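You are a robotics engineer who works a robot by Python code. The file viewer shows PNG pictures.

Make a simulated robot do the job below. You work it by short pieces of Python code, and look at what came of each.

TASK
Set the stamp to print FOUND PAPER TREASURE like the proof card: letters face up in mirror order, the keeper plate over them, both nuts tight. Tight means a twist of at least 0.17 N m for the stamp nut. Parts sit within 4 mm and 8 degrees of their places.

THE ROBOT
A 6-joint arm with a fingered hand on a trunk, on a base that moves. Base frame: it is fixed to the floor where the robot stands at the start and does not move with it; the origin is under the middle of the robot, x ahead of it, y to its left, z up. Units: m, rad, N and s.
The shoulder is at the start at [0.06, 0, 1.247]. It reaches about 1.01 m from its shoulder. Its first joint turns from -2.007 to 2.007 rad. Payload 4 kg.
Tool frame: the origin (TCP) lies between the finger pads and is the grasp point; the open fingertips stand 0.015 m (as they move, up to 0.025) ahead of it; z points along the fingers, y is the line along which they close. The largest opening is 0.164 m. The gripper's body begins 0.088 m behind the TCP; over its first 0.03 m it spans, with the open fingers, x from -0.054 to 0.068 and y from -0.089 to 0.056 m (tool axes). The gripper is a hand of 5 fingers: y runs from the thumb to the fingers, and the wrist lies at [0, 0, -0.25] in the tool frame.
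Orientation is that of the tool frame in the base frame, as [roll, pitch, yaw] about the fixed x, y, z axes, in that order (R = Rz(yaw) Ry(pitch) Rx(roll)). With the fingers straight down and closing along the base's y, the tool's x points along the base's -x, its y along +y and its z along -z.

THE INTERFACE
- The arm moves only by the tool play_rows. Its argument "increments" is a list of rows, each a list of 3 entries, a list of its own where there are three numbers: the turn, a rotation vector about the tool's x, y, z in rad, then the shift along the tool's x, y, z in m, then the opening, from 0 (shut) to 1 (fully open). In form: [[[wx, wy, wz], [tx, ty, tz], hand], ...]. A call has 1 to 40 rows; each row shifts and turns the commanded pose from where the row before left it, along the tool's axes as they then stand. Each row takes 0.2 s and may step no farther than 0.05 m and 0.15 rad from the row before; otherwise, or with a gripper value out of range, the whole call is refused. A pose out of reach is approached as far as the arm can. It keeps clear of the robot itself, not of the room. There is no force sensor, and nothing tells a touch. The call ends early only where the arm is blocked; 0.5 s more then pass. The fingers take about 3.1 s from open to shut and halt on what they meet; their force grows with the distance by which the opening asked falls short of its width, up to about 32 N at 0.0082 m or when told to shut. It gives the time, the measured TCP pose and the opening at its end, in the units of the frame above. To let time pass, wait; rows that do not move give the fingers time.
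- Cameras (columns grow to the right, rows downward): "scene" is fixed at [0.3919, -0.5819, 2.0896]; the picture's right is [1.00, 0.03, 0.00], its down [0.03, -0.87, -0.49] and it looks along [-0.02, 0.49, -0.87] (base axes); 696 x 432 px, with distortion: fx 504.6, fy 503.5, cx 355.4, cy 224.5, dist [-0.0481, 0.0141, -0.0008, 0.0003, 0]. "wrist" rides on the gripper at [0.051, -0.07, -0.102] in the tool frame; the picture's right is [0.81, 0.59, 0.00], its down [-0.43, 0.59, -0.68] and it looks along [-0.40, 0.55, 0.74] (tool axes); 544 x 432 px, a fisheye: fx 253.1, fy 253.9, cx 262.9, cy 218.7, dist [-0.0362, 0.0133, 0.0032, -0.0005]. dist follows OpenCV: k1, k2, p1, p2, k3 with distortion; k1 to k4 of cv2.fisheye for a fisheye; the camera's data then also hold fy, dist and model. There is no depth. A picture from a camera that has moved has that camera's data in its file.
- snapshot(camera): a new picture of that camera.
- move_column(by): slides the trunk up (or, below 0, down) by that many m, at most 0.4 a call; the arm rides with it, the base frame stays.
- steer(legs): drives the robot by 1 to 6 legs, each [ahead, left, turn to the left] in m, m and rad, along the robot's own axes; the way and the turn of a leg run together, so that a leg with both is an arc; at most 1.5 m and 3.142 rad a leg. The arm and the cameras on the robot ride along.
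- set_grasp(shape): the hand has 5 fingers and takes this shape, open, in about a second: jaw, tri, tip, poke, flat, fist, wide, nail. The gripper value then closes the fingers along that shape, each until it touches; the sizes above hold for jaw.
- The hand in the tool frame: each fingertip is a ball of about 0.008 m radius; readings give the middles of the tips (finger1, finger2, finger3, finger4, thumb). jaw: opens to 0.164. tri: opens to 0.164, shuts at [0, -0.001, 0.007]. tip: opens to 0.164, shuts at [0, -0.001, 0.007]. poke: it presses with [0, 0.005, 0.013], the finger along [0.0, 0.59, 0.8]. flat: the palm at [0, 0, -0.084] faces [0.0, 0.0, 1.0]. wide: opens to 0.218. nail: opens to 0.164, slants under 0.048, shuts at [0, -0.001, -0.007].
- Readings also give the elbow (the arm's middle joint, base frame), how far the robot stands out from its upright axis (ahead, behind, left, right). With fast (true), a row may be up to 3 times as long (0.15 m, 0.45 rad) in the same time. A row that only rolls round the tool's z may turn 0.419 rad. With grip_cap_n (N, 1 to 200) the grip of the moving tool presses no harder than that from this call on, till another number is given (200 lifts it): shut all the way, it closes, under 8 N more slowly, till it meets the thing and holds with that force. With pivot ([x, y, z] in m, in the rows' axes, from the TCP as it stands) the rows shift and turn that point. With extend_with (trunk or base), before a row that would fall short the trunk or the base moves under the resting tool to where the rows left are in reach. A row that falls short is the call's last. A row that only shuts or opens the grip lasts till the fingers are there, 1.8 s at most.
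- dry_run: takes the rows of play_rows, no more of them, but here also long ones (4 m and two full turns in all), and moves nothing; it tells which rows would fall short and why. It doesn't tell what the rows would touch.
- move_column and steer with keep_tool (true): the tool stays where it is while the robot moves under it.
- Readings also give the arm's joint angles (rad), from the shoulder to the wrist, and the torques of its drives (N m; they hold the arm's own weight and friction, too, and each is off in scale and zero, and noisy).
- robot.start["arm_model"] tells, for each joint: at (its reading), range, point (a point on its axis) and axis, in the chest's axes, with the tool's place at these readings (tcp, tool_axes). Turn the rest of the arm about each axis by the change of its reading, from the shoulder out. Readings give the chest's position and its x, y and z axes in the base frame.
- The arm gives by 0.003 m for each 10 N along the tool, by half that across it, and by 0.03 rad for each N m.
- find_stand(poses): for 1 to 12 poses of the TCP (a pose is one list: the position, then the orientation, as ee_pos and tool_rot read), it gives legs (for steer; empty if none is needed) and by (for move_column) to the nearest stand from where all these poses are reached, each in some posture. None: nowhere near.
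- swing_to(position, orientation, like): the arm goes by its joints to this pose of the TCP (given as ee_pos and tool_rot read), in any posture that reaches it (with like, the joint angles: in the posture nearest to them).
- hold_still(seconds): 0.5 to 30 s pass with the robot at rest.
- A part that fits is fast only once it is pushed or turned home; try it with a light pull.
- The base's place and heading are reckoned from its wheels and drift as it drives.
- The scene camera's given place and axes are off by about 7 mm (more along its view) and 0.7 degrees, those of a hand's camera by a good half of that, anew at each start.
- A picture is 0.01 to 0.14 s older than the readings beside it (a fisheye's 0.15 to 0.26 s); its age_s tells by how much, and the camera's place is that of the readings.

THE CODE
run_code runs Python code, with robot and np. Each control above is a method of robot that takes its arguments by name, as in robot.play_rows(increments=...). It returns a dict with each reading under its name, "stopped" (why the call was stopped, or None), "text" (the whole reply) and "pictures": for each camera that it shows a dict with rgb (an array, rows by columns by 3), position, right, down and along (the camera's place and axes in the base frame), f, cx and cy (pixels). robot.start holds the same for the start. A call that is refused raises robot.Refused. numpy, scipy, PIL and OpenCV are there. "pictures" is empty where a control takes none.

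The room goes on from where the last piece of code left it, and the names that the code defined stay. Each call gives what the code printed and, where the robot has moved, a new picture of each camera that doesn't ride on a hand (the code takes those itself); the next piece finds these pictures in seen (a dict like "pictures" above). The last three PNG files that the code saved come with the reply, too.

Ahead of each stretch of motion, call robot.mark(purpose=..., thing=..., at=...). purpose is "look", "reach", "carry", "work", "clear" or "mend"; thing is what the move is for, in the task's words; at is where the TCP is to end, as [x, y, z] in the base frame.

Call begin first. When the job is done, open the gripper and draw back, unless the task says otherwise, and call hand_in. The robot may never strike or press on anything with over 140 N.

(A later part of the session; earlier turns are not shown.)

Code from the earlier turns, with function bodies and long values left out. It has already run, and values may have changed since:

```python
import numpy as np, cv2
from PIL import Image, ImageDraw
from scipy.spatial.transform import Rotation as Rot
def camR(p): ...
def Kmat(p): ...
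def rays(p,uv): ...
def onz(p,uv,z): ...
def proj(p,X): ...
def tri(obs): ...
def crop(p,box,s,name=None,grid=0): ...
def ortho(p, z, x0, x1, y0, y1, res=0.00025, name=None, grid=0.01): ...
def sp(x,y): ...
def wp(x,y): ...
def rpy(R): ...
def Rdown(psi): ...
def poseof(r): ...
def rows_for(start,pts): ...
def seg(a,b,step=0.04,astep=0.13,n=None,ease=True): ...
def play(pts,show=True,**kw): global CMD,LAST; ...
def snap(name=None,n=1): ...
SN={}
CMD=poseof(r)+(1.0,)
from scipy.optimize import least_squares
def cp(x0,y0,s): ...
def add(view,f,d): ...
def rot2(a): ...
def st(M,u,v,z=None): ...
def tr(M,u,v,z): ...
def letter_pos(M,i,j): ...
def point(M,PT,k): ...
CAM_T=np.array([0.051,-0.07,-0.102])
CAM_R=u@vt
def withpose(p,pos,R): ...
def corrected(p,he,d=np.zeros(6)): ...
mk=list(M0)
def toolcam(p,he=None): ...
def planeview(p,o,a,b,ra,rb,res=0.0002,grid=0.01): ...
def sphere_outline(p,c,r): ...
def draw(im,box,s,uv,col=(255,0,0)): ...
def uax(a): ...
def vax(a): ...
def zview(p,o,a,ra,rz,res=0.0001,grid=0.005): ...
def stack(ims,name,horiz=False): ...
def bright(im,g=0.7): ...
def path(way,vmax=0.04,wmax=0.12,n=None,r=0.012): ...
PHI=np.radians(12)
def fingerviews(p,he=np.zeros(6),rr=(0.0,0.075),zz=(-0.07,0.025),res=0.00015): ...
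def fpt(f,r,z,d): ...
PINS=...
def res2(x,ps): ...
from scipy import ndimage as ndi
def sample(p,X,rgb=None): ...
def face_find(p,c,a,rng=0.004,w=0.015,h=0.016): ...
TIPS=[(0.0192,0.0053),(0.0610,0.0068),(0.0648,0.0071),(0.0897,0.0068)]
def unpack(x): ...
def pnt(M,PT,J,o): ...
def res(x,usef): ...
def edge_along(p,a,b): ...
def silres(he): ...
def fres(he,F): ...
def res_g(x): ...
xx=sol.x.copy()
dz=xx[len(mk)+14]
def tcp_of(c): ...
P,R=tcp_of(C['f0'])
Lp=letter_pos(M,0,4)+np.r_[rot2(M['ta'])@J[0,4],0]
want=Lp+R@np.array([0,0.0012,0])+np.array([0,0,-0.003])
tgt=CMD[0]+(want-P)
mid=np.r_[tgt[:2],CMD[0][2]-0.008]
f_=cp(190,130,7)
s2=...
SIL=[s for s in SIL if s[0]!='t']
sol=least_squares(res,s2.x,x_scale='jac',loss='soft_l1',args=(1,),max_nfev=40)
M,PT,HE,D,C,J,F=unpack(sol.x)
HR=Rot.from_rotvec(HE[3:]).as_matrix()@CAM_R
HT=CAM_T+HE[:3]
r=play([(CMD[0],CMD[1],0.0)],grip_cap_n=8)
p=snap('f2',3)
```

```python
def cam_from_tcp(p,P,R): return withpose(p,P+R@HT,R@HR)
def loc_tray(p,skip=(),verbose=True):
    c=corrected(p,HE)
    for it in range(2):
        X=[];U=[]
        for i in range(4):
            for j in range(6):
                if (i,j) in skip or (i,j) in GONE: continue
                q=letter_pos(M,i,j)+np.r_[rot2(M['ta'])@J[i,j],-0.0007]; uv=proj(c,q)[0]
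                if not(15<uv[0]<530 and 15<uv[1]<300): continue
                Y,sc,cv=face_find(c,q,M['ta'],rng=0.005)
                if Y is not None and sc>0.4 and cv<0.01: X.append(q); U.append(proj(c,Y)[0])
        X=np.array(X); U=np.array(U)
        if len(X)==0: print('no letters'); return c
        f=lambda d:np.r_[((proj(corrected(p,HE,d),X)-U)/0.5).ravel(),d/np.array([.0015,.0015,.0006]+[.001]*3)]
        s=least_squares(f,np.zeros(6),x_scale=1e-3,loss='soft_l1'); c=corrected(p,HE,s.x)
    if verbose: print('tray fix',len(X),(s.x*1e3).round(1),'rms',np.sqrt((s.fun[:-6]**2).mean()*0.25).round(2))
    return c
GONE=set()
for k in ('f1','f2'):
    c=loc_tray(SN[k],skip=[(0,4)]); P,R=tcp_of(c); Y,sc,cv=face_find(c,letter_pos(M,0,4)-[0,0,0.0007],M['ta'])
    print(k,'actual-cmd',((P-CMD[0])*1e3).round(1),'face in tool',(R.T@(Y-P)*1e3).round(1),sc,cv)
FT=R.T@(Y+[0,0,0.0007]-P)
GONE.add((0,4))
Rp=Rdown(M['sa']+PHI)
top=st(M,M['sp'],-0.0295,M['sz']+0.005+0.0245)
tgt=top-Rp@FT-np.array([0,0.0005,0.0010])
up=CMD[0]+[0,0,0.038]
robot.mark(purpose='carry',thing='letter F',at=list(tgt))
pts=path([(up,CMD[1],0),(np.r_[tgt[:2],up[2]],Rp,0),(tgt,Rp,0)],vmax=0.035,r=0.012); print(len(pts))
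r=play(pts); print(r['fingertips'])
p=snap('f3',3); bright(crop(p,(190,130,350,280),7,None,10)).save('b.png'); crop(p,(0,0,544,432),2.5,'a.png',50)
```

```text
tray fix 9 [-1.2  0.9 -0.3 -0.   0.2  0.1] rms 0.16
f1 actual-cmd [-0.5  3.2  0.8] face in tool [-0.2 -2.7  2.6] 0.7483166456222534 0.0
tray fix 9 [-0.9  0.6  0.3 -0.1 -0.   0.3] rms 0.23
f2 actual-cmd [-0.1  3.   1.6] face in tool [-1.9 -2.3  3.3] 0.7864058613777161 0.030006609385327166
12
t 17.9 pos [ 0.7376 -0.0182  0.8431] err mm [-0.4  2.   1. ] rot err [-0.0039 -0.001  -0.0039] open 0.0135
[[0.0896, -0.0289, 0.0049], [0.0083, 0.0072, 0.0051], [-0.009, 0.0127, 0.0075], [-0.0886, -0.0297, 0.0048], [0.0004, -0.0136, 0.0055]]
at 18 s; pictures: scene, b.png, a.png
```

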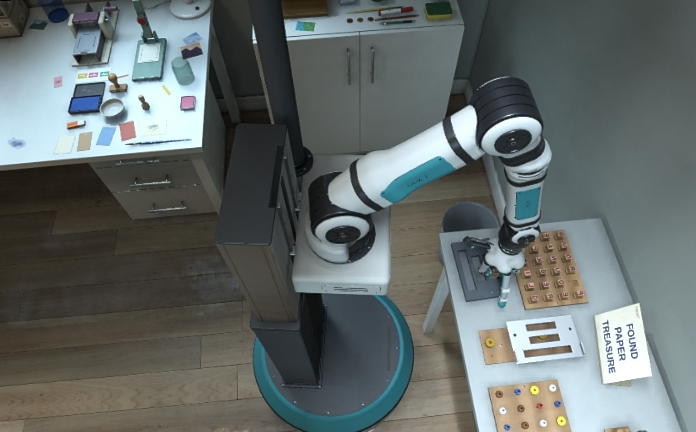

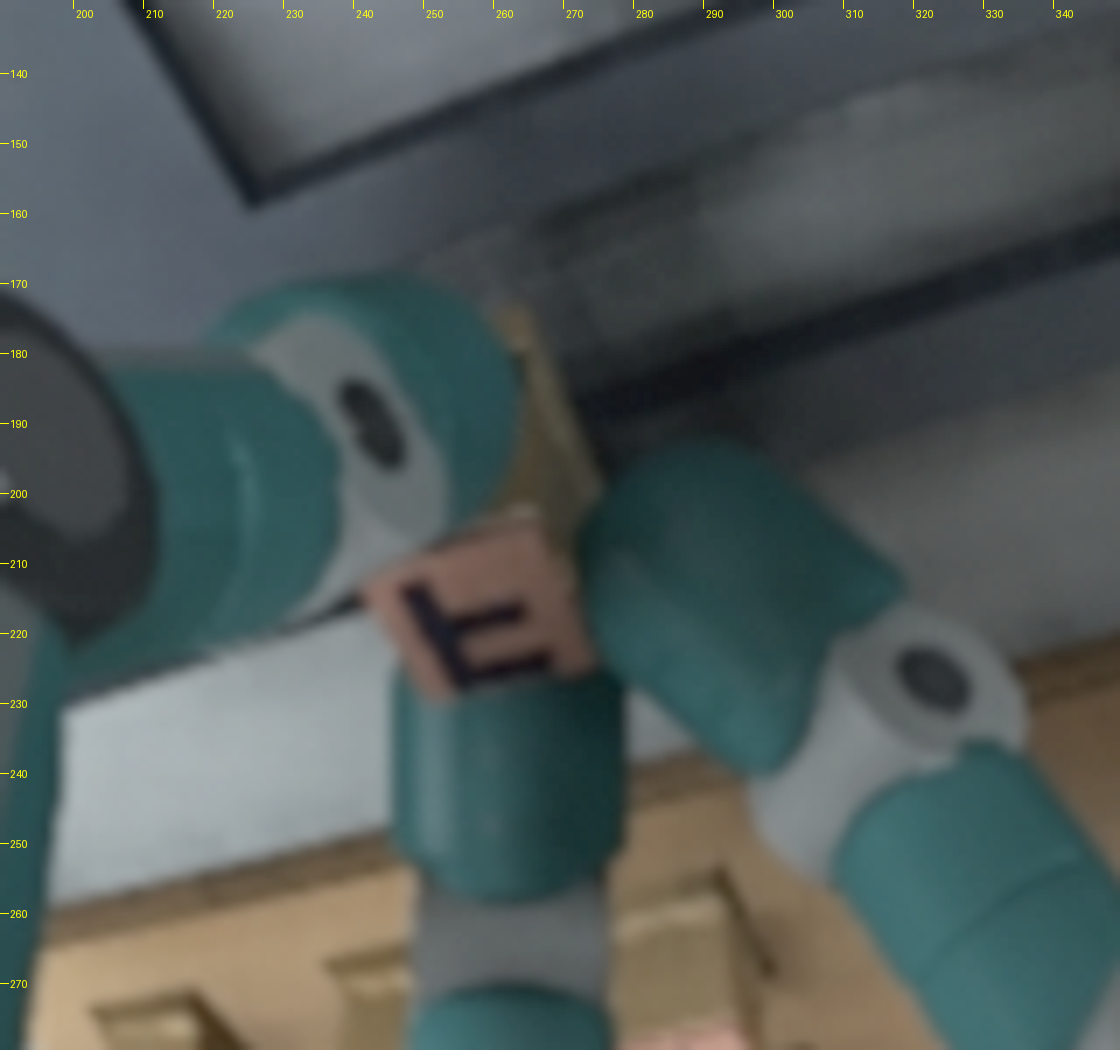

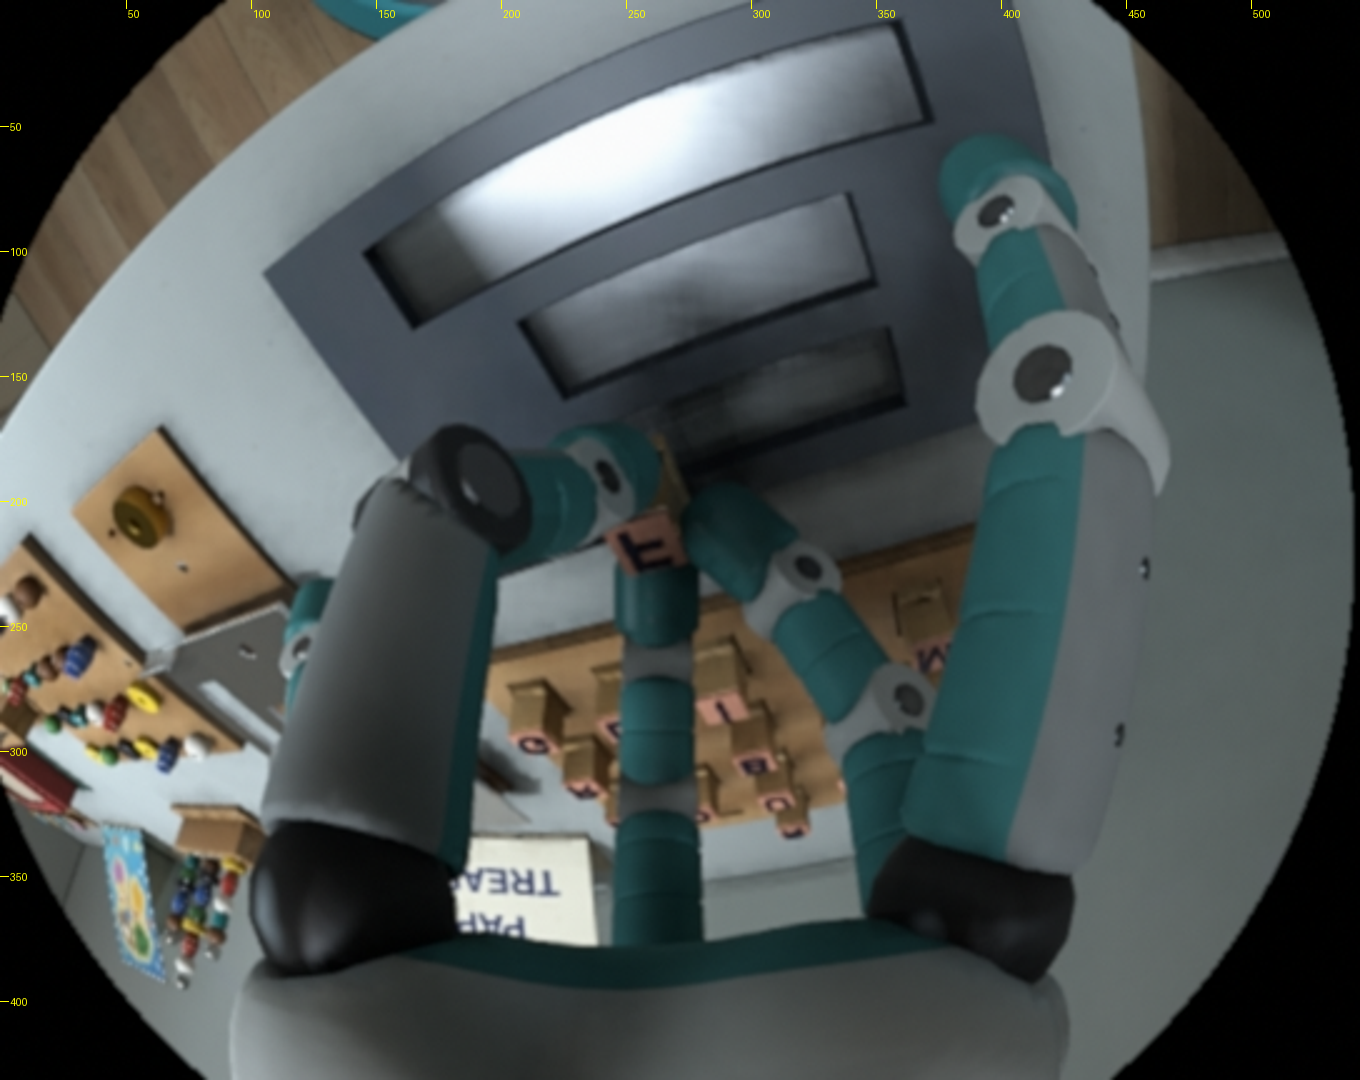

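```python
q=snap('f3b',3)
print(np.abs(q['rgb'].astype(float)-SN['f3']['rgb']).max())
stack([crop(SN[k],(60,0,510,400),1.5,None,50) for k in ('f1','f2')],'t.png',True)
stack([bright(crop(SN[k],(225,160,305,245),8,None,10)) for k in ('f2','f3b')],'b.png',True)
d=robot.dry_run(increments=[[[0,0,0],[0,0,0.0],CMD[2]]]); T=np.array(d['fingertips at the last pose, as now bent (base frame)'])
print(((T-CMD[0])@CMD[1]).round(4)); print(r['text'])
```

```text
10.0
[[ 0.0906 -0.0272  0.0041]
 [ 0.0084  0.0089  0.0041]
 [-0.0084  0.0128  0.0061]
 [-0.0888 -0.0283  0.0041]
 [ 0.0002 -0.0129  0.0051]]
t: 17.9
ee_pos: [0.7376, -0.0182, 0.8431]
tool_rot: [-3.141, 0.004, 1.962]
opening: 0.0135
shape: tip
fingertips: [[0.0896, -0.0289, 0.0049], [0.0083, 0.0072, 0.0051], [-0.009, 0.0127, 0.0075], [-0.0886, -0.0297, 0.0048], [0.0004, -0.0136, 0.0055]]
joint angles: [-0.15, 0.757, 0.0, 2.133, -0.014, 0.251, -0.23]
joint torques: [0.72, -17.64, 0.18, -3.53, 0.14, 0.01, -0.09]
elbow: [0.5964, -0.0385, 1.4779]
joints allow a turn about the tool's z of: [3.142, -2.793]
trunk travel left (down, up): [-0.775, 0.215]
robot x, y, heading: [0.2684, -0.0776, -0.0]
stands out: [0.525, 0.343, 0.308, 0.308]
chest position: [0.2737, -0.078, 1.2457]
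chest axes: [[1.0, -0.0021, -0.0015], [0.0021, 1.0, -0.0011], [0.0015, 0.0011, 1.0]]
at 18 s; pictures: scene, t.png, b.png
```

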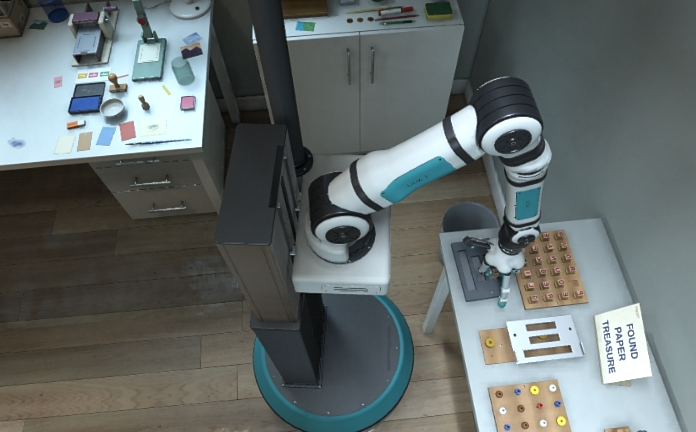

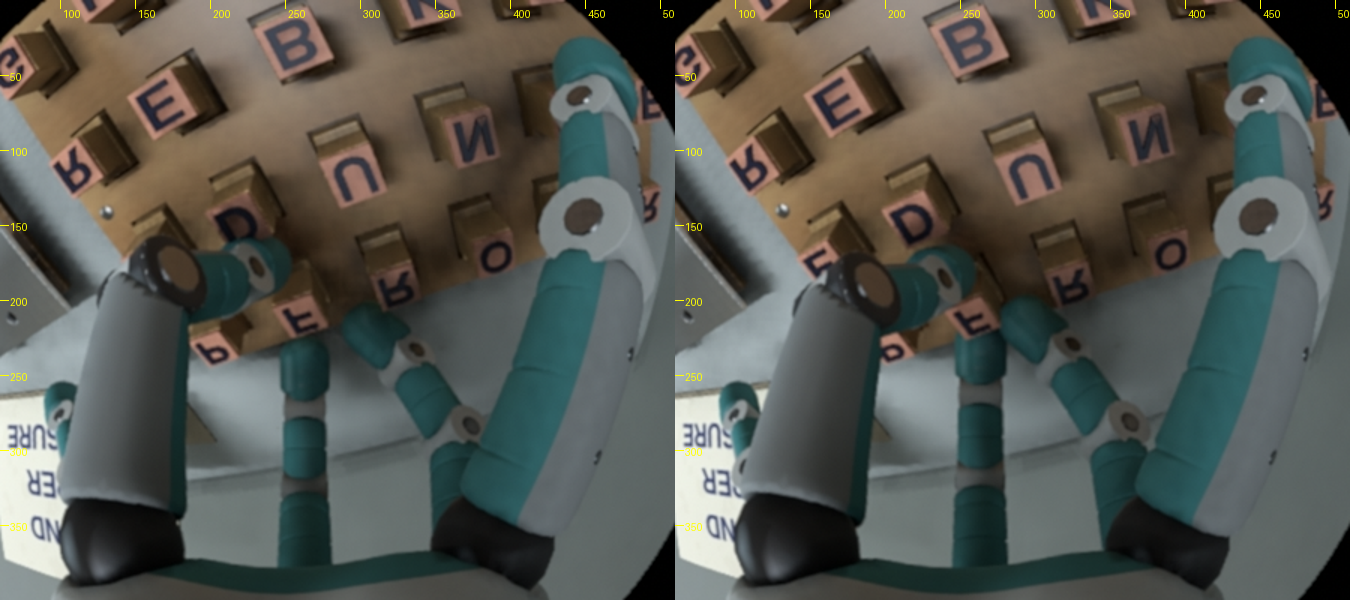

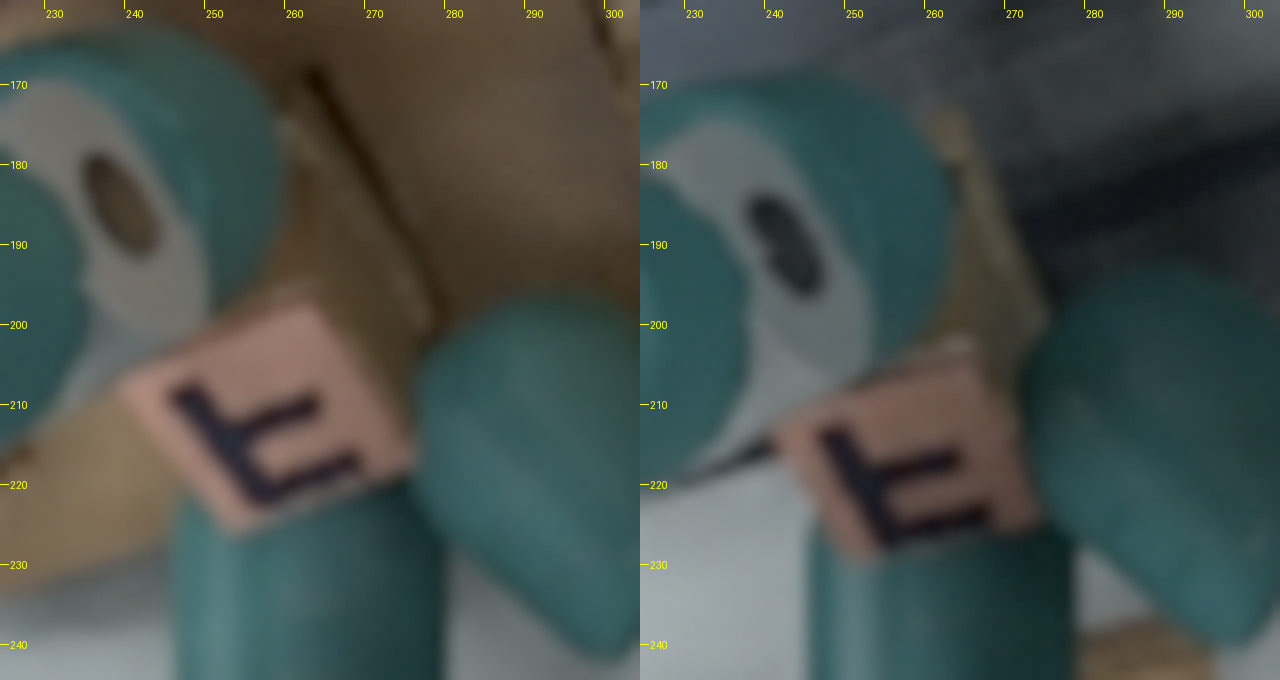

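```python
src5='''
def fmask(p,extra=None):
    a=p['rgb'].astype(float); teal=(a[...,1]>a[...,0]*1.25+3)&(a[...,1]>a[...,2]*0.93)
    m=ndi.binary_dilation(ndi.binary_opening(teal,iterations=2),iterations=5).astype(np.uint8)
    for poly in (extra if extra is not None else [[(95,432),(100,330),(135,185),(165,160),(230,158),(265,162),(282,188),(305,188),(340,222),(365,262),(385,180),(385,130),(378,90),(385,45),(420,20),(500,20),(500,432)]]):
        cv2.fillPoly(m,[np.array(poly,np.int32)],1)
    vv,uu=np.mgrid[:432,:544]; m[np.hypot(uu-p['cx'],vv-p['cy'])>268]=1; m[:4]=1; m[-4:]=1; m[:,:4]=1
    return m>0
def edge_meas(p,c,A,T,pol,mask,rng=3.0,ming=1.5,img=None):
    """A: 3D samples, T: tangents, pol: 3D dir toward the brighter side (or zero). returns idx, uv, normal, strength"""
    uv=proj(c,A); t=proj(c,A+T*1e-4)-uv; t/=np.linalg.norm(t,axis=1,keepdims=True); n=np.c_[-t[:,1],t[:,0]]
    sg=np.sign(((proj(c,A+pol*1e-4)-uv)*n).sum(1)); sg[np.linalg.norm(pol,axis=1)==0]=0
    ok=(uv[:,0]>4)&(uv[:,0]<539)&(uv[:,1]>4)&(uv[:,1]<427)
    ok[ok]&=~mask[uv[ok,1].round().astype(int),uv[ok,0].round().astype(int)]
    idx=np.where(ok)[0]
    if len(idx)==0: return idx,np.zeros((0,2)),np.zeros((0,2)),np.zeros(0)
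    s=np.arange(-rng-1.5,rng+1.51,0.1); I=(p['rgb'] if img is None else img).astype(np.float32); prof=0
    for k in (-1.,0.,1.):
        P=(uv[idx,None,:]+s[None,:,None]*n[idx,None,:]+k*t[idx,None,:]).astype(np.float32)
        prof=prof+cv2.remap(I,P[...,0],P[...,1],cv2.INTER_CUBIC)/3
    g=ndi.gaussian_filter1d(prof,5,axis=1,order=1)*10
    G=np.where(sg[idx,None]!=0,g.mean(-1)*sg[idx,None],np.sqrt((g**2).mean(-1)))[:,15:-15]
    j=G.argmax(1); gm=G[np.arange(len(j)),j]; good=(j>0)&(j<G.shape[1]-1)&(gm>ming)
    return idx[good],(uv[idx]+s[15:-15][j][:,None]*n[idx])[good],n[idx][good],gm[good]
def seg_samples(a,b,pol=(0,0,0),step=0.002,trim=0.0015):
    a=np.array(a,float); b=np.array(b,float); L=np.linalg.norm(b-a); t=(b-a)/L; s=np.linspace(trim,L-trim,max(2,int((L-2*trim)/step)+1))
    return a+s[:,None]*t,np.tile(t,(len(s),1)),np.tile(np.array(pol,float),(len(s),1))
def hit_box(o,X,c,R,h):
    """is the line from o to X blocked by the box (centre c, axes R, half sizes h)"""
    o_=(o-c)@R; d=(X-o)@R; d=np.where(np.abs(d)<1e-12,1e-12,d)
    t1=(-h-o_)/d; t2=(h-o_)/d; lo=np.minimum(t1,t2).max(1); hi=np.maximum(t1,t2).min(1); return (lo<hi)&(lo<0.995)
def Rz(a): return Rot.from_euler('z',a).as_matrix()
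def stamp_edges(M,o):
    E=[]; U=uax(M['sa']); V=vax(M['sa']); dz=np.array([0,0,-M['sd']])
    cs=[st(M,M['bf'],M['bv']),st(M,M['bf'],-M['bv']),st(M,-M['bn'],-M['bv']),st(M,-M['bn'],M['bv'])]
    for k,out in enumerate((U,-V,-U,V)):
        if (o-cs[k])@out<0: E.append(seg_samples(cs[k],cs[(k+1)%4],out,0.004))
    for row in range(3):
        cs=[point(M,None,('s',row,a,b)) for a,b in ((1,1),(1,-1),(-1,-1),(-1,1))]
        for k,out in enumerate((U,-V,-U,V)):
            a,b=cs[k],cs[(k+1)%4]; dist=-(o-a)@out; w=dist/(o[2]-a[2])*M['sd']
            if w<0.0002: E.append(seg_samples(a,b,(0,0,0),0.003))
            elif w>0.0014:
                E.append(seg_samples(a,b,out,0.003,0.003)); E.append(seg_samples(a+dz,b+dz,-out,0.003,0.004))
    return E
def loc_stamp(p,verbose=True,mask=None,ret=False):
    c=corrected(p,HE); mask=fmask(p) if mask is None else mask; d=np.zeros(6)
    for rng in (7,3,2):
        A,T,PL=[np.concatenate(x) for x in zip(*stamp_edges(M,c['position']))]
        keep=np.ones(len(A),bool)
        for (row,k),v in PLACED.items(): keep&=~hit_box(c['position'],A,st(M,(1-row)*M['sp'],v,M['sz']+0.006),Rz(M['sa']),np.array([0.0125,0.0105,0.0135]))
        A,T,PL=A[keep],T[keep],PL[keep]
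        i,uv,n,g=edge_meas(p,c,A,T,PL,mask,rng); w=np.minimum(g/6,1)
        f=lambda d:np.r_[((proj(corrected(p,HE,d),A[i])-uv)*n).sum(1)*w/0.5,d/np.array([.002,.002,.0007]+[.0007]*3)]
        s=least_squares(f,d,x_scale=1e-3,loss='cauchy' if rng<5 else 'soft_l1'); d=s.x; c=corrected(p,HE,d)
    if verbose: print('stamp fix',len(i),(d*1e3).round(1),'med px',np.median(np.abs(s.fun[:-6]/w*0.5)).round(2))
    return (c,A[i],uv,n,w) if ret else c
LW,LD,LH,FD,FH=0.015,0.016,0.024,0.022,0.006
def letter_boxes(): return [(np.array([0,0,-(LH-FH)/2]),np.array([LD/2,LW/2,(LH-FH)/2])),(np.array([0,0,-LH+FH/2]),np.array([FD/2,LW/2,FH/2]))]
def letter_wire(c0,R):
    prof=[(LD/2,0),(-LD/2,0),(-LD/2,-LH+FH),(-FD/2,-LH+FH),(-FD/2,-LH),(FD/2,-LH),(FD/2,-LH+FH),(LD/2,-LH+FH)]
    S=[]
    for k,(u,z) in enumerate(prof):
        u2,z2=prof[(k+1)%8]
        for v in (LW/2,-LW/2): S.append(((u,v,z),(u2,v,z2)))
        S.append(((u,LW/2,z),(u,-LW/2,z)))
    return [(c0+R@np.array(a),c0+R@np.array(b)) for a,b in S]
def draw_letter(im,box,s,c,c0,R,col=(255,255,0),step=0.0006):
    d=ImageDraw.Draw(im)
    for a,b in letter_wire(c0,R):
        X=seg_samples(a,b,step=step,trim=0)[0]; vis=np.ones(len(X),bool)
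        for bc,h in letter_boxes(): vis&=~hit_box(c['position'],X,c0+R@bc,R,h-5e-5)
        for u,v in proj(c,X[vis]): x=(u-box[0]+.5)*s; y=(v-box[1]+.5)*s; d.point((x,y),fill=col); d.point((x+1,y),fill=col)
def draw_stamp(im,box,s,c,col=(0,255,0)):
    d=ImageDraw.Draw(im)
    for row in range(3):
        cs=[point(M,None,('s',row,a,b)) for a,b in ((1,1),(1,-1),(-1,-1),(-1,1))]
        for k in range(4):
            for u,v in proj(c,seg_samples(cs[k],cs[(k+1)%4],step=0.0008,trim=0)[0]): x=(u-box[0]+.5)*s; y=(v-box[1]+.5)*s; d.point((x,y),fill=col); d.point((x+1,y),fill=col)
'''
open('h5.py','w').write(src5); exec(src5)
M['sd']=0.0058; PLACED={}
p=SN['f3b']; c,A,uv,n,w=loc_stamp(p,ret=True)
P,R=tcp_of(c); print('actual-cmd',((P-CMD[0])*1e3).round(1),Rot.from_matrix(R@CMD[1].T).as_rotvec().round(4))
box=(95,0,435,240); im=bright(crop(p,box,4)); draw_stamp(im,box,4,c); d=ImageDraw.Draw(im)
for u,v in uv: x=(u-box[0]+.5)*4; y=(v-box[1]+.5)*4; d.ellipse([x-1,y-1,x+1,y+1],fill=(255,0,0))
im.save('a.png')
```

```text
stamp fix 258 [-0.3 -1.2  0.6  7.4 -0.2  7.6] med px 0.29
actual-cmd [-0.9  3.4  2. ] [0.0016 0.0007 0.0035]
at 18 s; pictures: a.png
```

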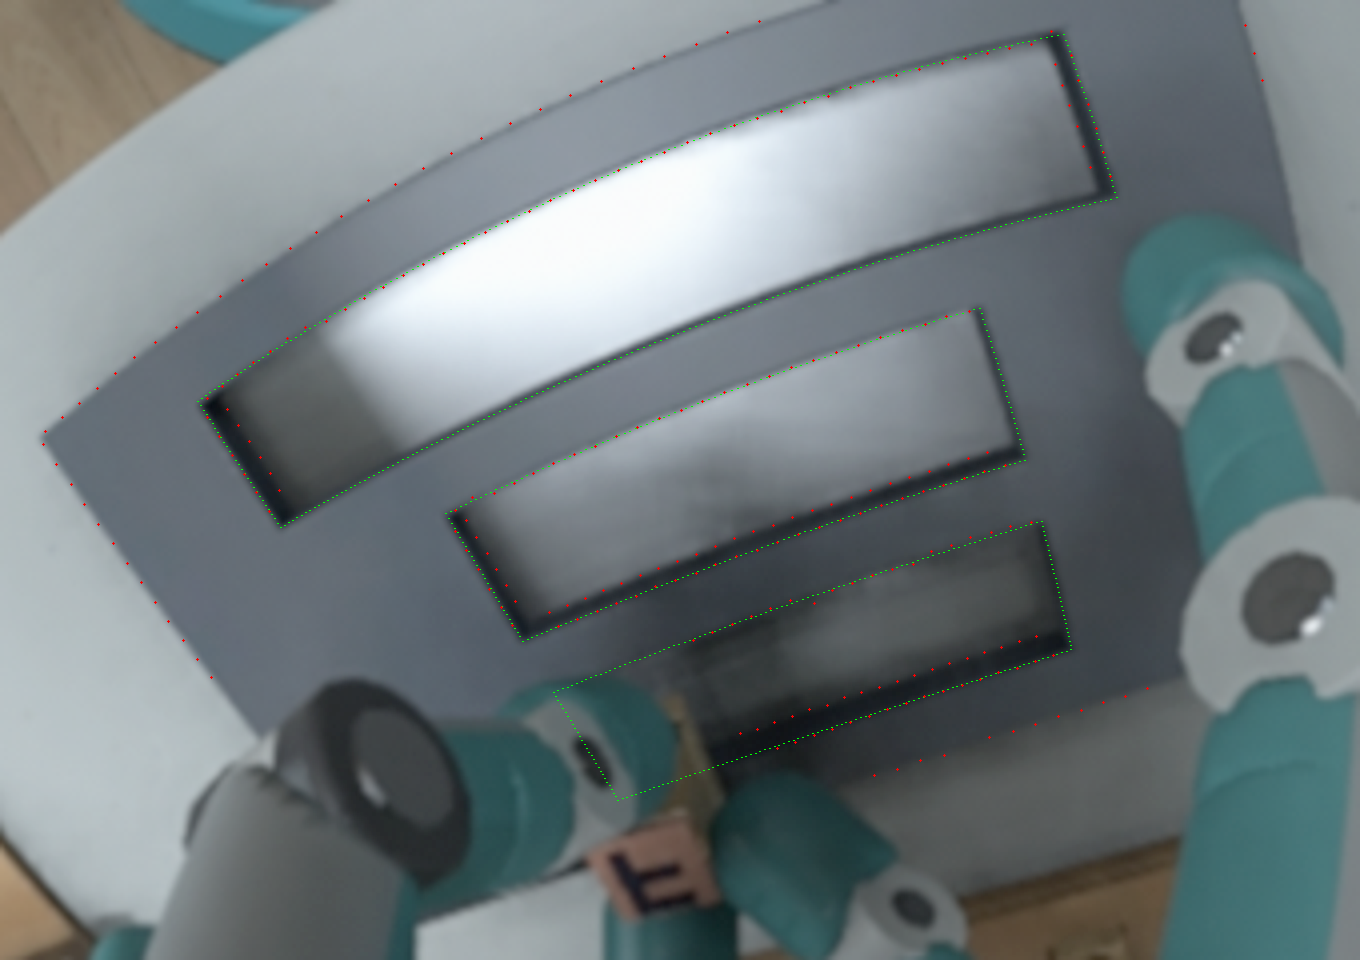

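```python
sk=['sx','sy','sa','sz','sp','sw','L5','L8','bf','bn','bv','sd']
openmask=lambda p:fmask(p,[[(55,432),(55,150),(90,110),(160,85),(205,90),(205,140),(160,190),(190,432)],[(395,432),(395,140),(420,20),(500,20),(500,432)]])
VS={'f3b':fmask(SN['f3b']),'w3':openmask(SN['w3']),'w2':openmask(SN['w2']),'w4':openmask(SN['w4'])}
def stamp_refine(VS,D0):
    xs=np.r_[[M[k] for k in sk],0.0,np.concatenate([D0[v] for v in VS])]
    for rng in (3,2,1.5):
        Mx=dict(M); Mx.update(zip(sk,xs)); data=[]
        for j,v in enumerate(VS):
            c=corrected(SN[v],HE,xs[13+6*j:19+6*j]); E=stamp_edges(Mx,c['position']); A,T,PL=[np.concatenate(x) for x in zip(*E)]
            i,uv,n,g=edge_meas(SN[v],c,A,T,PL,VS[v],rng)
            # linearise the samples in the model's numbers
            Jm=[]
            for k in sk:
                Mk=dict(Mx); Mk[k]+=1e-7; Ak=np.concatenate([e[0] for e in stamp_edges(Mk,c['position'])]); Jm.append(((Ak-A)/1e-7)[i])
            gray=SN[v]['rgb'].mean(-1); sg=np.sign(ndi.map_coordinates(gray,(uv+1.2*n).T[::-1],order=1)-ndi.map_coordinates(gray,(uv-1.2*n).T[::-1],order=1))
            data.append((A[i],np.array(Jm),uv,n,np.minimum(g/6,1),sg))
        xl=xs.copy()
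        def f(x):
            r=[]
            for j,v in enumerate(VS):
                A,Jm,uv,n,w,sg=data[j]; d=x[13+6*j:19+6*j]
                r.append((((proj(corrected(SN[v],HE,d),A+np.tensordot(x[:12]-xl[:12],Jm,1))-uv)*n).sum(1)+x[12]*sg)*w/0.5)
                r.append((d-(D0[v] if v!='f3b' else 0))/(np.array([.001,.001,.0005]+[.0007]*3) if v=='f3b' else np.array([.0003]*3+[.0004]*3))*2)
            return np.concatenate(r)
        s=least_squares(f,xs,x_scale='jac',loss='soft_l1'); xs=s.x
    print({k:round(float(a),5) for k,a in zip(sk,xs)},'bias',xs[12].round(2)); print((xs[13:].reshape(-1,6)*1e3).round(1), np.median(np.abs(s.fun))*0.5)
    return xs
D0=dict(D); D0['f3b']=np.array([-.0003,-.0012,.0006,.003,0,.003])
xs=stamp_refine(VS,D0)
```

```text
{'sx': 0.69877, 'sy': 0.00056, 'sa': 0.18386, 'sz': 0.81029, 'sp': 0.03321, 'sw': 0.02315, 'L5': 0.07776, 'L8': 0.12399, 'bf': 0.05646, 'bn': 0.05611, 'bv': 0.08863, 'sd': 0.00555} bias 0.32
[[ 0.   0.2  0.1  0.   0.  -0. ]
 [ 0.4 -1.9  0.  -0.3  0.1  0.6]
 [ 0.8  1.1 -0.5  0.2  0.1 -0.5]
 [-0.2  1.3  0.1 -0.5 -0.   0.4]] 0.1531389296735976
at 18 s; pictures: none, as the robot has not moved
```

```python
M.update({k:float(a) for k,a in zip(sk,xs)}); BIAS=0.32
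def loc_stamp(p,verbose=True,mask=None,ret=False):
    c=corrected(p,HE); mask=fmask(p) if mask is None else mask; d=np.zeros(6); gray=p['rgb'].mean(-1)
    for rng in (7,3,2):
        A,T,PL=[np.concatenate(x) for x in zip(*stamp_edges(M,c['position']))]
        keep=np.ones(len(A),bool)
        for (row,k),v in PLACED.items(): keep&=~hit_box(c['position'],A,st(M,(1-row)*M['sp'],v,M['sz']+0.006),Rz(M['sa']),np.array([0.013,0.0105,0.0135]))
        A,T,PL=A[keep],T[keep],PL[keep]
        i,uv,n,g=edge_meas(p,c,A,T,PL,mask,rng); w=np.minimum(g/6,1)
        sg=np.sign(ndi.map_coordinates(gray,(uv+1.2*n).T[::-1],order=1)-ndi.map_coordinates(gray,(uv-1.2*n).T[::-1],order=1))
        f=lambda d:np.r_[(((proj(corrected(p,HE,d),A[i])-uv)*n).sum(1)+BIAS*sg)*w/0.5,2*d/np.array([.002,.002,.0007]+[.0007]*3)]
        s=least_squares(f,d,x_scale=1e-3,loss='soft_l1'); d=s.x; c=corrected(p,HE,d)
    if verbose: print('stamp fix',len(i),(d*1e3).round(1),'med px',np.median(np.abs(s.fun[:-6]/w*0.5)).round(2))
    return (c,A[i],uv,n,w) if ret else c
p=SN['f1']; GONE=set(); c=loc_tray(p); GONE={(0,4)}
ims=[]
for (i,j) in ((0,3),(0,4),(2,4),(0,2),(1,3),(2,5)):
    q=letter_pos(M,i,j)+np.r_[rot2(M['ta'])@J[i,j],0]; uv=proj(c,q-[0,0,0.012])[0].round().astype(int); box=(uv[0]-32,uv[1]-36,uv[0]+32,uv[1]+36)
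    im=bright(crop(p,box,7)); draw_letter(im,box,7,c,q,Rz(M['ta']),step=0.001); ims.append(im)
stack([stack(ims[:3],'t.png',True),stack(ims[3:],'t.png',True)],'a.png')
```

```text
tray fix 10 [-1.2  0.8 -0.3 -0.   0.1  0.1] rms 0.34
at 18 s; pictures: t.png, a.png
```

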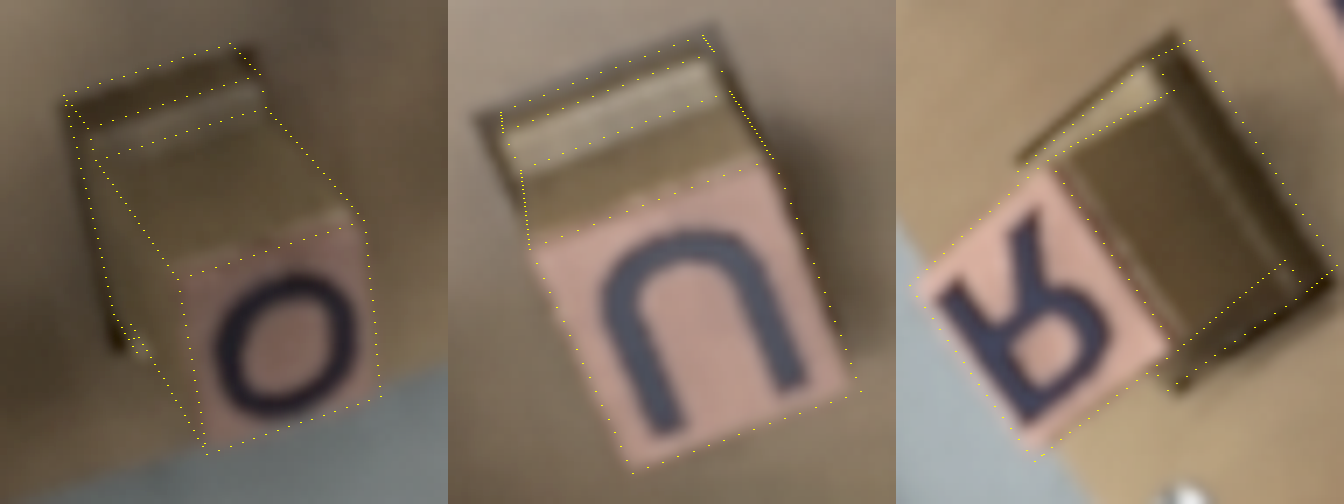

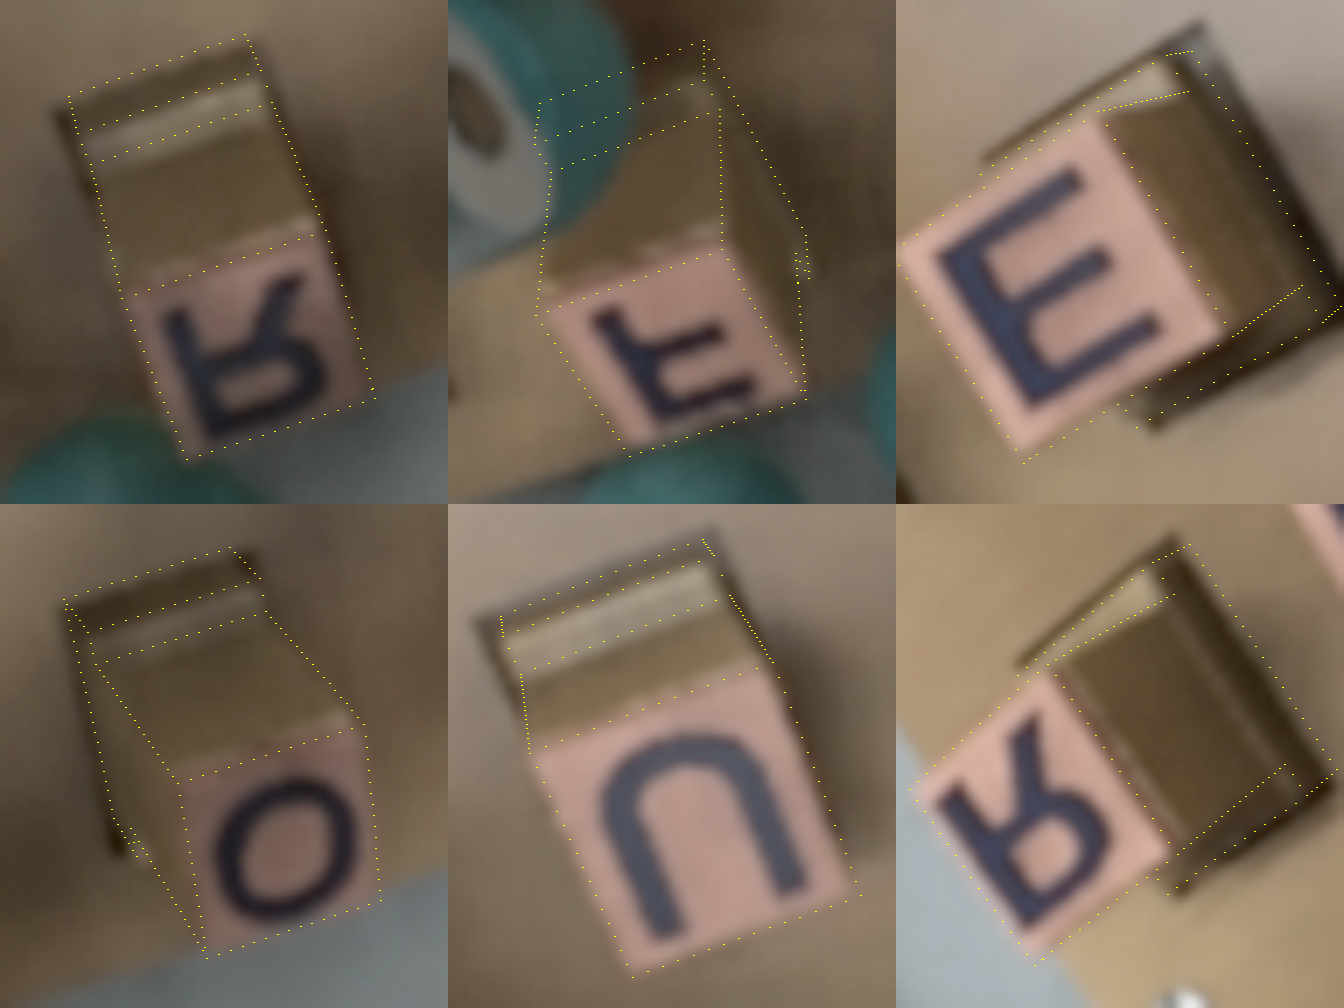

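```python
LW,LD,LH,FD,FH=0.015,0.016,0.0225,0.022,0.006
TG=np.arange(-0.0066,0.00661,0.0003); TGU=np.arange(-0.0072,0.00721,0.0003)
TU,TV=np.meshgrid(TGU,TG,indexing='ij')
def glyphness(I):
    L=I[...,0]+1.0
    bg=ndi.gaussian_filter(ndi.maximum_filter(L,size=13,mode='nearest'),3,mode='nearest'); return L/bg
def make_tpl(p,c,i,j):
    q=letter_pos(M,i,j)+np.r_[rot2(M['ta'])@J[i,j],-0.0007]
    Y,sc,cv=face_find(c,q,M['ta'],rng=0.005); Y=Y+[0,0,0.0007]
    I=sample(c,Y+TU[...,None]*uax(M['ta'])+TV[...,None]*vax(M['ta'])); return I,Y,sc,cv
TPL={}
I,Y,sc,cv=make_tpl(SN['f1'],c,0,4); TPL[(0,4)]=I
def tealmask(p):
    a=p['rgb'].astype(float); return (a[...,1]>a[...,0]*1.22+1)&(a[...,1]>a[...,2]*0.95)
def fit_letter(p,c,tpl,c0,R0,pts=(),zs=0.0008,rs=0.15,verbose=True,edges=True):
    a=p['rgb'].astype(np.float32); red=a[...,0]; yel=((a[...,0]-a[...,2])/(a[...,0]+a[...,2]+12)*100).astype(np.float32); teal=tealmask(p); tm=ndi.binary_dilation(teal,iterations=2)
    T=tpl[...,0]; G=np.c_[TU.ravel(),TV.ravel(),np.zeros(TU.size)]; Tg=glyphness(tpl).ravel(); B=np.c_[np.ones(len(G)),G[:,0]/0.007,G[:,1]/0.007,(G[:,0]/0.007)**2,(G[:,1]/0.007)**2,G[:,0]*G[:,1]/4.9e-5]
    pose=lambda x:(c0+x[:3],Rot.from_rotvec(x[3:]).as_matrix()@R0)
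    x=np.zeros(6)
    for it,(sig,rng) in enumerate(((1.5,4),(0.7,3),(0.01,2),(0.01,1.5))):
        q,R=pose(x); uv=proj(c,q+G@R.T); ok=~tm[uv[:,1].round().astype(int),uv[:,0].round().astype(int)]
        img=ndi.gaussian_filter(red,sig); Tb=ndi.gaussian_filter(Tg.reshape(TU.shape),sig*1.8,mode='nearest').ravel()
        EP=np.zeros((0,3)); euv=np.zeros((0,2)); en=np.zeros((0,2)); ew=np.zeros(0)
        if edges and it>0:
            E=[seg_samples((-FD/2,LW/2,-LH),(FD/2,LW/2,-LH),(0,-1,0),0.001,0.001),seg_samples((-FD/2,LW/2,-LH),(-FD/2,-LW/2,-LH),(1,0,0),0.001,0.001)]
            A,Tn,PL=[np.concatenate(z) for z in zip(*E)]
            i,euv,en,g=edge_meas(p,c,q+A@R.T,Tn@R.T,PL@R.T,tm,rng,2.0,img=np.repeat(yel[...,None],3,-1)); EP=A[i]; ew=np.minimum(g/6,1)
        def f(x):
            q,R=pose(x); uv=proj(c,q+G[ok]@R.T); I=ndi.map_coordinates(img,[uv[:,1],uv[:,0]],order=1); I=I/I.mean()
            Mx=np.c_[B[ok]*Tb[ok,None],np.ones(ok.sum())]; e=I-Mx@np.linalg.lstsq(Mx,I,rcond=None)[0]
            r=[e/0.05*0.3,[x[2]/zs],x[:2]/0.01,x[3:]/rs]
            if len(EP): r.append(((proj(c,q+EP@R.T)-euv)*en).sum(1)*ew/0.7)
            for X,u in pts: r.append((proj(c,q+R@np.array(X))[0]-u)/0.4)
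            return np.concatenate(r)
        s=least_squares(f,x,x_scale=[1e-3]*3+[0.05]*3,diff_step=None,loss='soft_l1',jac=lambda x:np.array([(f(x+h)-f(x-h))/(2*h.sum()) for h in np.diag([3e-5]*3+[2e-3]*3)]).T); x=s.x
    q,R=pose(x)
    if verbose: print('letter fit: edges',len(EP),'tex rms',(s.fun[:ok.sum()].std()/6).round(3),'cover',ok.mean().round(2))
    return q,R,euv
def in_stamp(X): return np.r_[rot2(-M['sa'])@(np.array(X)[:2]-[M['sx'],M['sy']]),X[2]-M['sz']]
def report(c,q,R,row):
    P,Rt=tcp_of(c); w=Rot.from_matrix(Rz(M['sa']).T@R).as_rotvec(); ft=in_stamp(q-R[:,2]*LH); ft[0]-=(1-row)*M['sp']
    print('top in tool',(Rt.T@(q-P)*1e3).round(1),'| tilt about u,v, yaw (deg)',np.degrees(w).round(1),'| foot u,v,z',(ft*1e3).round(2))
    return ft,w
p=SN['f3b']; c=loc_stamp(p); P,Rt=tcp_of(c)
R0=Rz(M['sa']-0.1)@Rot.from_rotvec([0,0.14,0]).as_matrix(); c0=onz(c,[(258.7,218)],(P+Rt@FT)[2])[0]
q,R,euv=fit_letter(p,c,TPL[(0,4)],c0,R0); report(c,q,R,0)
def show_letter(p,c,q,R,euv=(),name='b.png',box=(215,140,325,250),s=10):
    im=bright(crop(p,box,s,None,10),0.6); draw_letter(im,box,s,c,q,R); draw_stamp(im,box,s,c); d=ImageDraw.Draw(im)
    for u,v in euv: x=(u-box[0]+.5)*s; y=(v-box[1]+.5)*s; d.ellipse([x-1.5,y-1.5,x+1.5,y+1.5],fill=(255,0,0))
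    if name: im.save(name)
    return im
show_letter(p,c,q,R,euv)
```

```text
stamp fix 260 [0.  0.2 0.1 0.  0.  0. ] med px 0.18
letter fit: edges 17 tex rms 0.055 cover 0.93
top in tool [-4.6  1.3  2.6] | tilt about u,v, yaw (deg) [ 3.   1.9 -3.2] | foot u,v,z [  3.05 -27.09   8.4 ]
at 18 s; pictures: b.png
```

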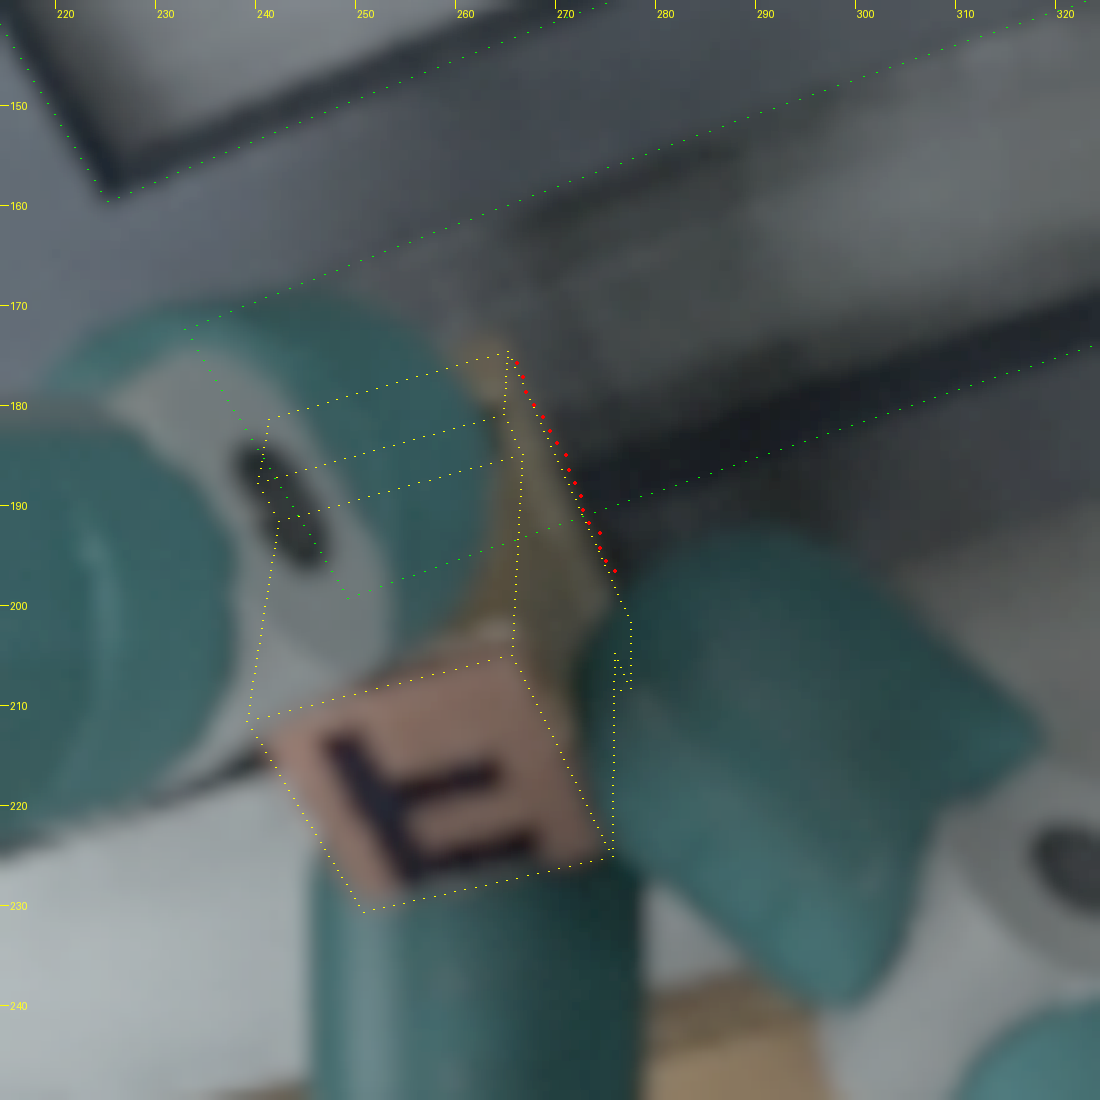

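```python
q,R,euv=fit_letter(p,c,TPL[(0,4)],q,R,pts=[((-FD/2,LW/2,-LH),(264.4,172.4))]); ft,w=report(c,q,R,0)
show_letter(p,c,q,R,euv,'a.png')
def aim(c,q,R,row,u,v,z,Rw=None):
    """commanded pose that puts the held letter's foot at u,v,z of the slot, upright"""
    P,Rt=tcp_of(c); Rw=Rz(M['sa']) if Rw is None else Rw; dR=Rw@R.T; foot=q-R[:,2]*LH
    Pn=st(M,(1-row)*M['sp']+u,v,M['sz']+z)+dR@(P-foot)
    return CMD[0]+(Pn-P),dR@CMD[1]
tp,tR=aim(c,q,R,0,0.0,-0.0297,0.002)
print(((tp-CMD[0])*1e3).round(1))
robot.mark(purpose='carry',thing='letter F',at=list(tp))
Pold,Rold=tcp_of(c); HELD=(Rold.T@(q-Pold),Rold.T@R)
r=play(path([(tp,tR,0)],vmax=0.005,r=0.002)); print(r['fingertips'])
p=snap('f4',3); c=loc_stamp(p); P,Rt=tcp_of(c); print('actual-cmd',((P-CMD[0])*1e3).round(1),Rot.from_matrix(Rt@CMD[1].T).as_rotvec().round(4))
q,R=P+Rt@HELD[0],Rt@HELD[1]; report(c,q,R,0); show_letter(p,c,q,R)
```

```text
letter fit: edges 17 tex rms 0.055 cover 0.93
top in tool [-4.5  1.2  2.4] | tilt about u,v, yaw (deg) [ 2.8  2.2 -3.3] | foot u,v,z [  2.73 -27.03   8.64]
[-3.5 -2.2 -6.9]
t 19.1 pos [ 0.7366 -0.0207  0.8362] err mm [2.2 1.7 0.9] rot err [-0.0012  0.0008 -0.0016] open 0.015
[[0.0896, -0.0289, 0.0049], [0.0079, 0.0106, 0.0053], [-0.0103, 0.012, 0.0061], [-0.0886, -0.0297, 0.0048], [0.0004, -0.0136, 0.0055]]
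stamp fix 266 [-1.1  0.  -0.4 -0.  -0.1  0.2] med px 0.18
actual-cmd [ 0.1  2.7 -0. ] [-0.0001  0.0006 -0.002 ]
top in tool [-4.5  1.2  2.4] | tilt about u,v, yaw (deg) [ 0.3 -0.1  0.1] | foot u,v,z [  0.7  -30.48   0.32]
at 19 s; pictures: scene, a.png, b.png
```

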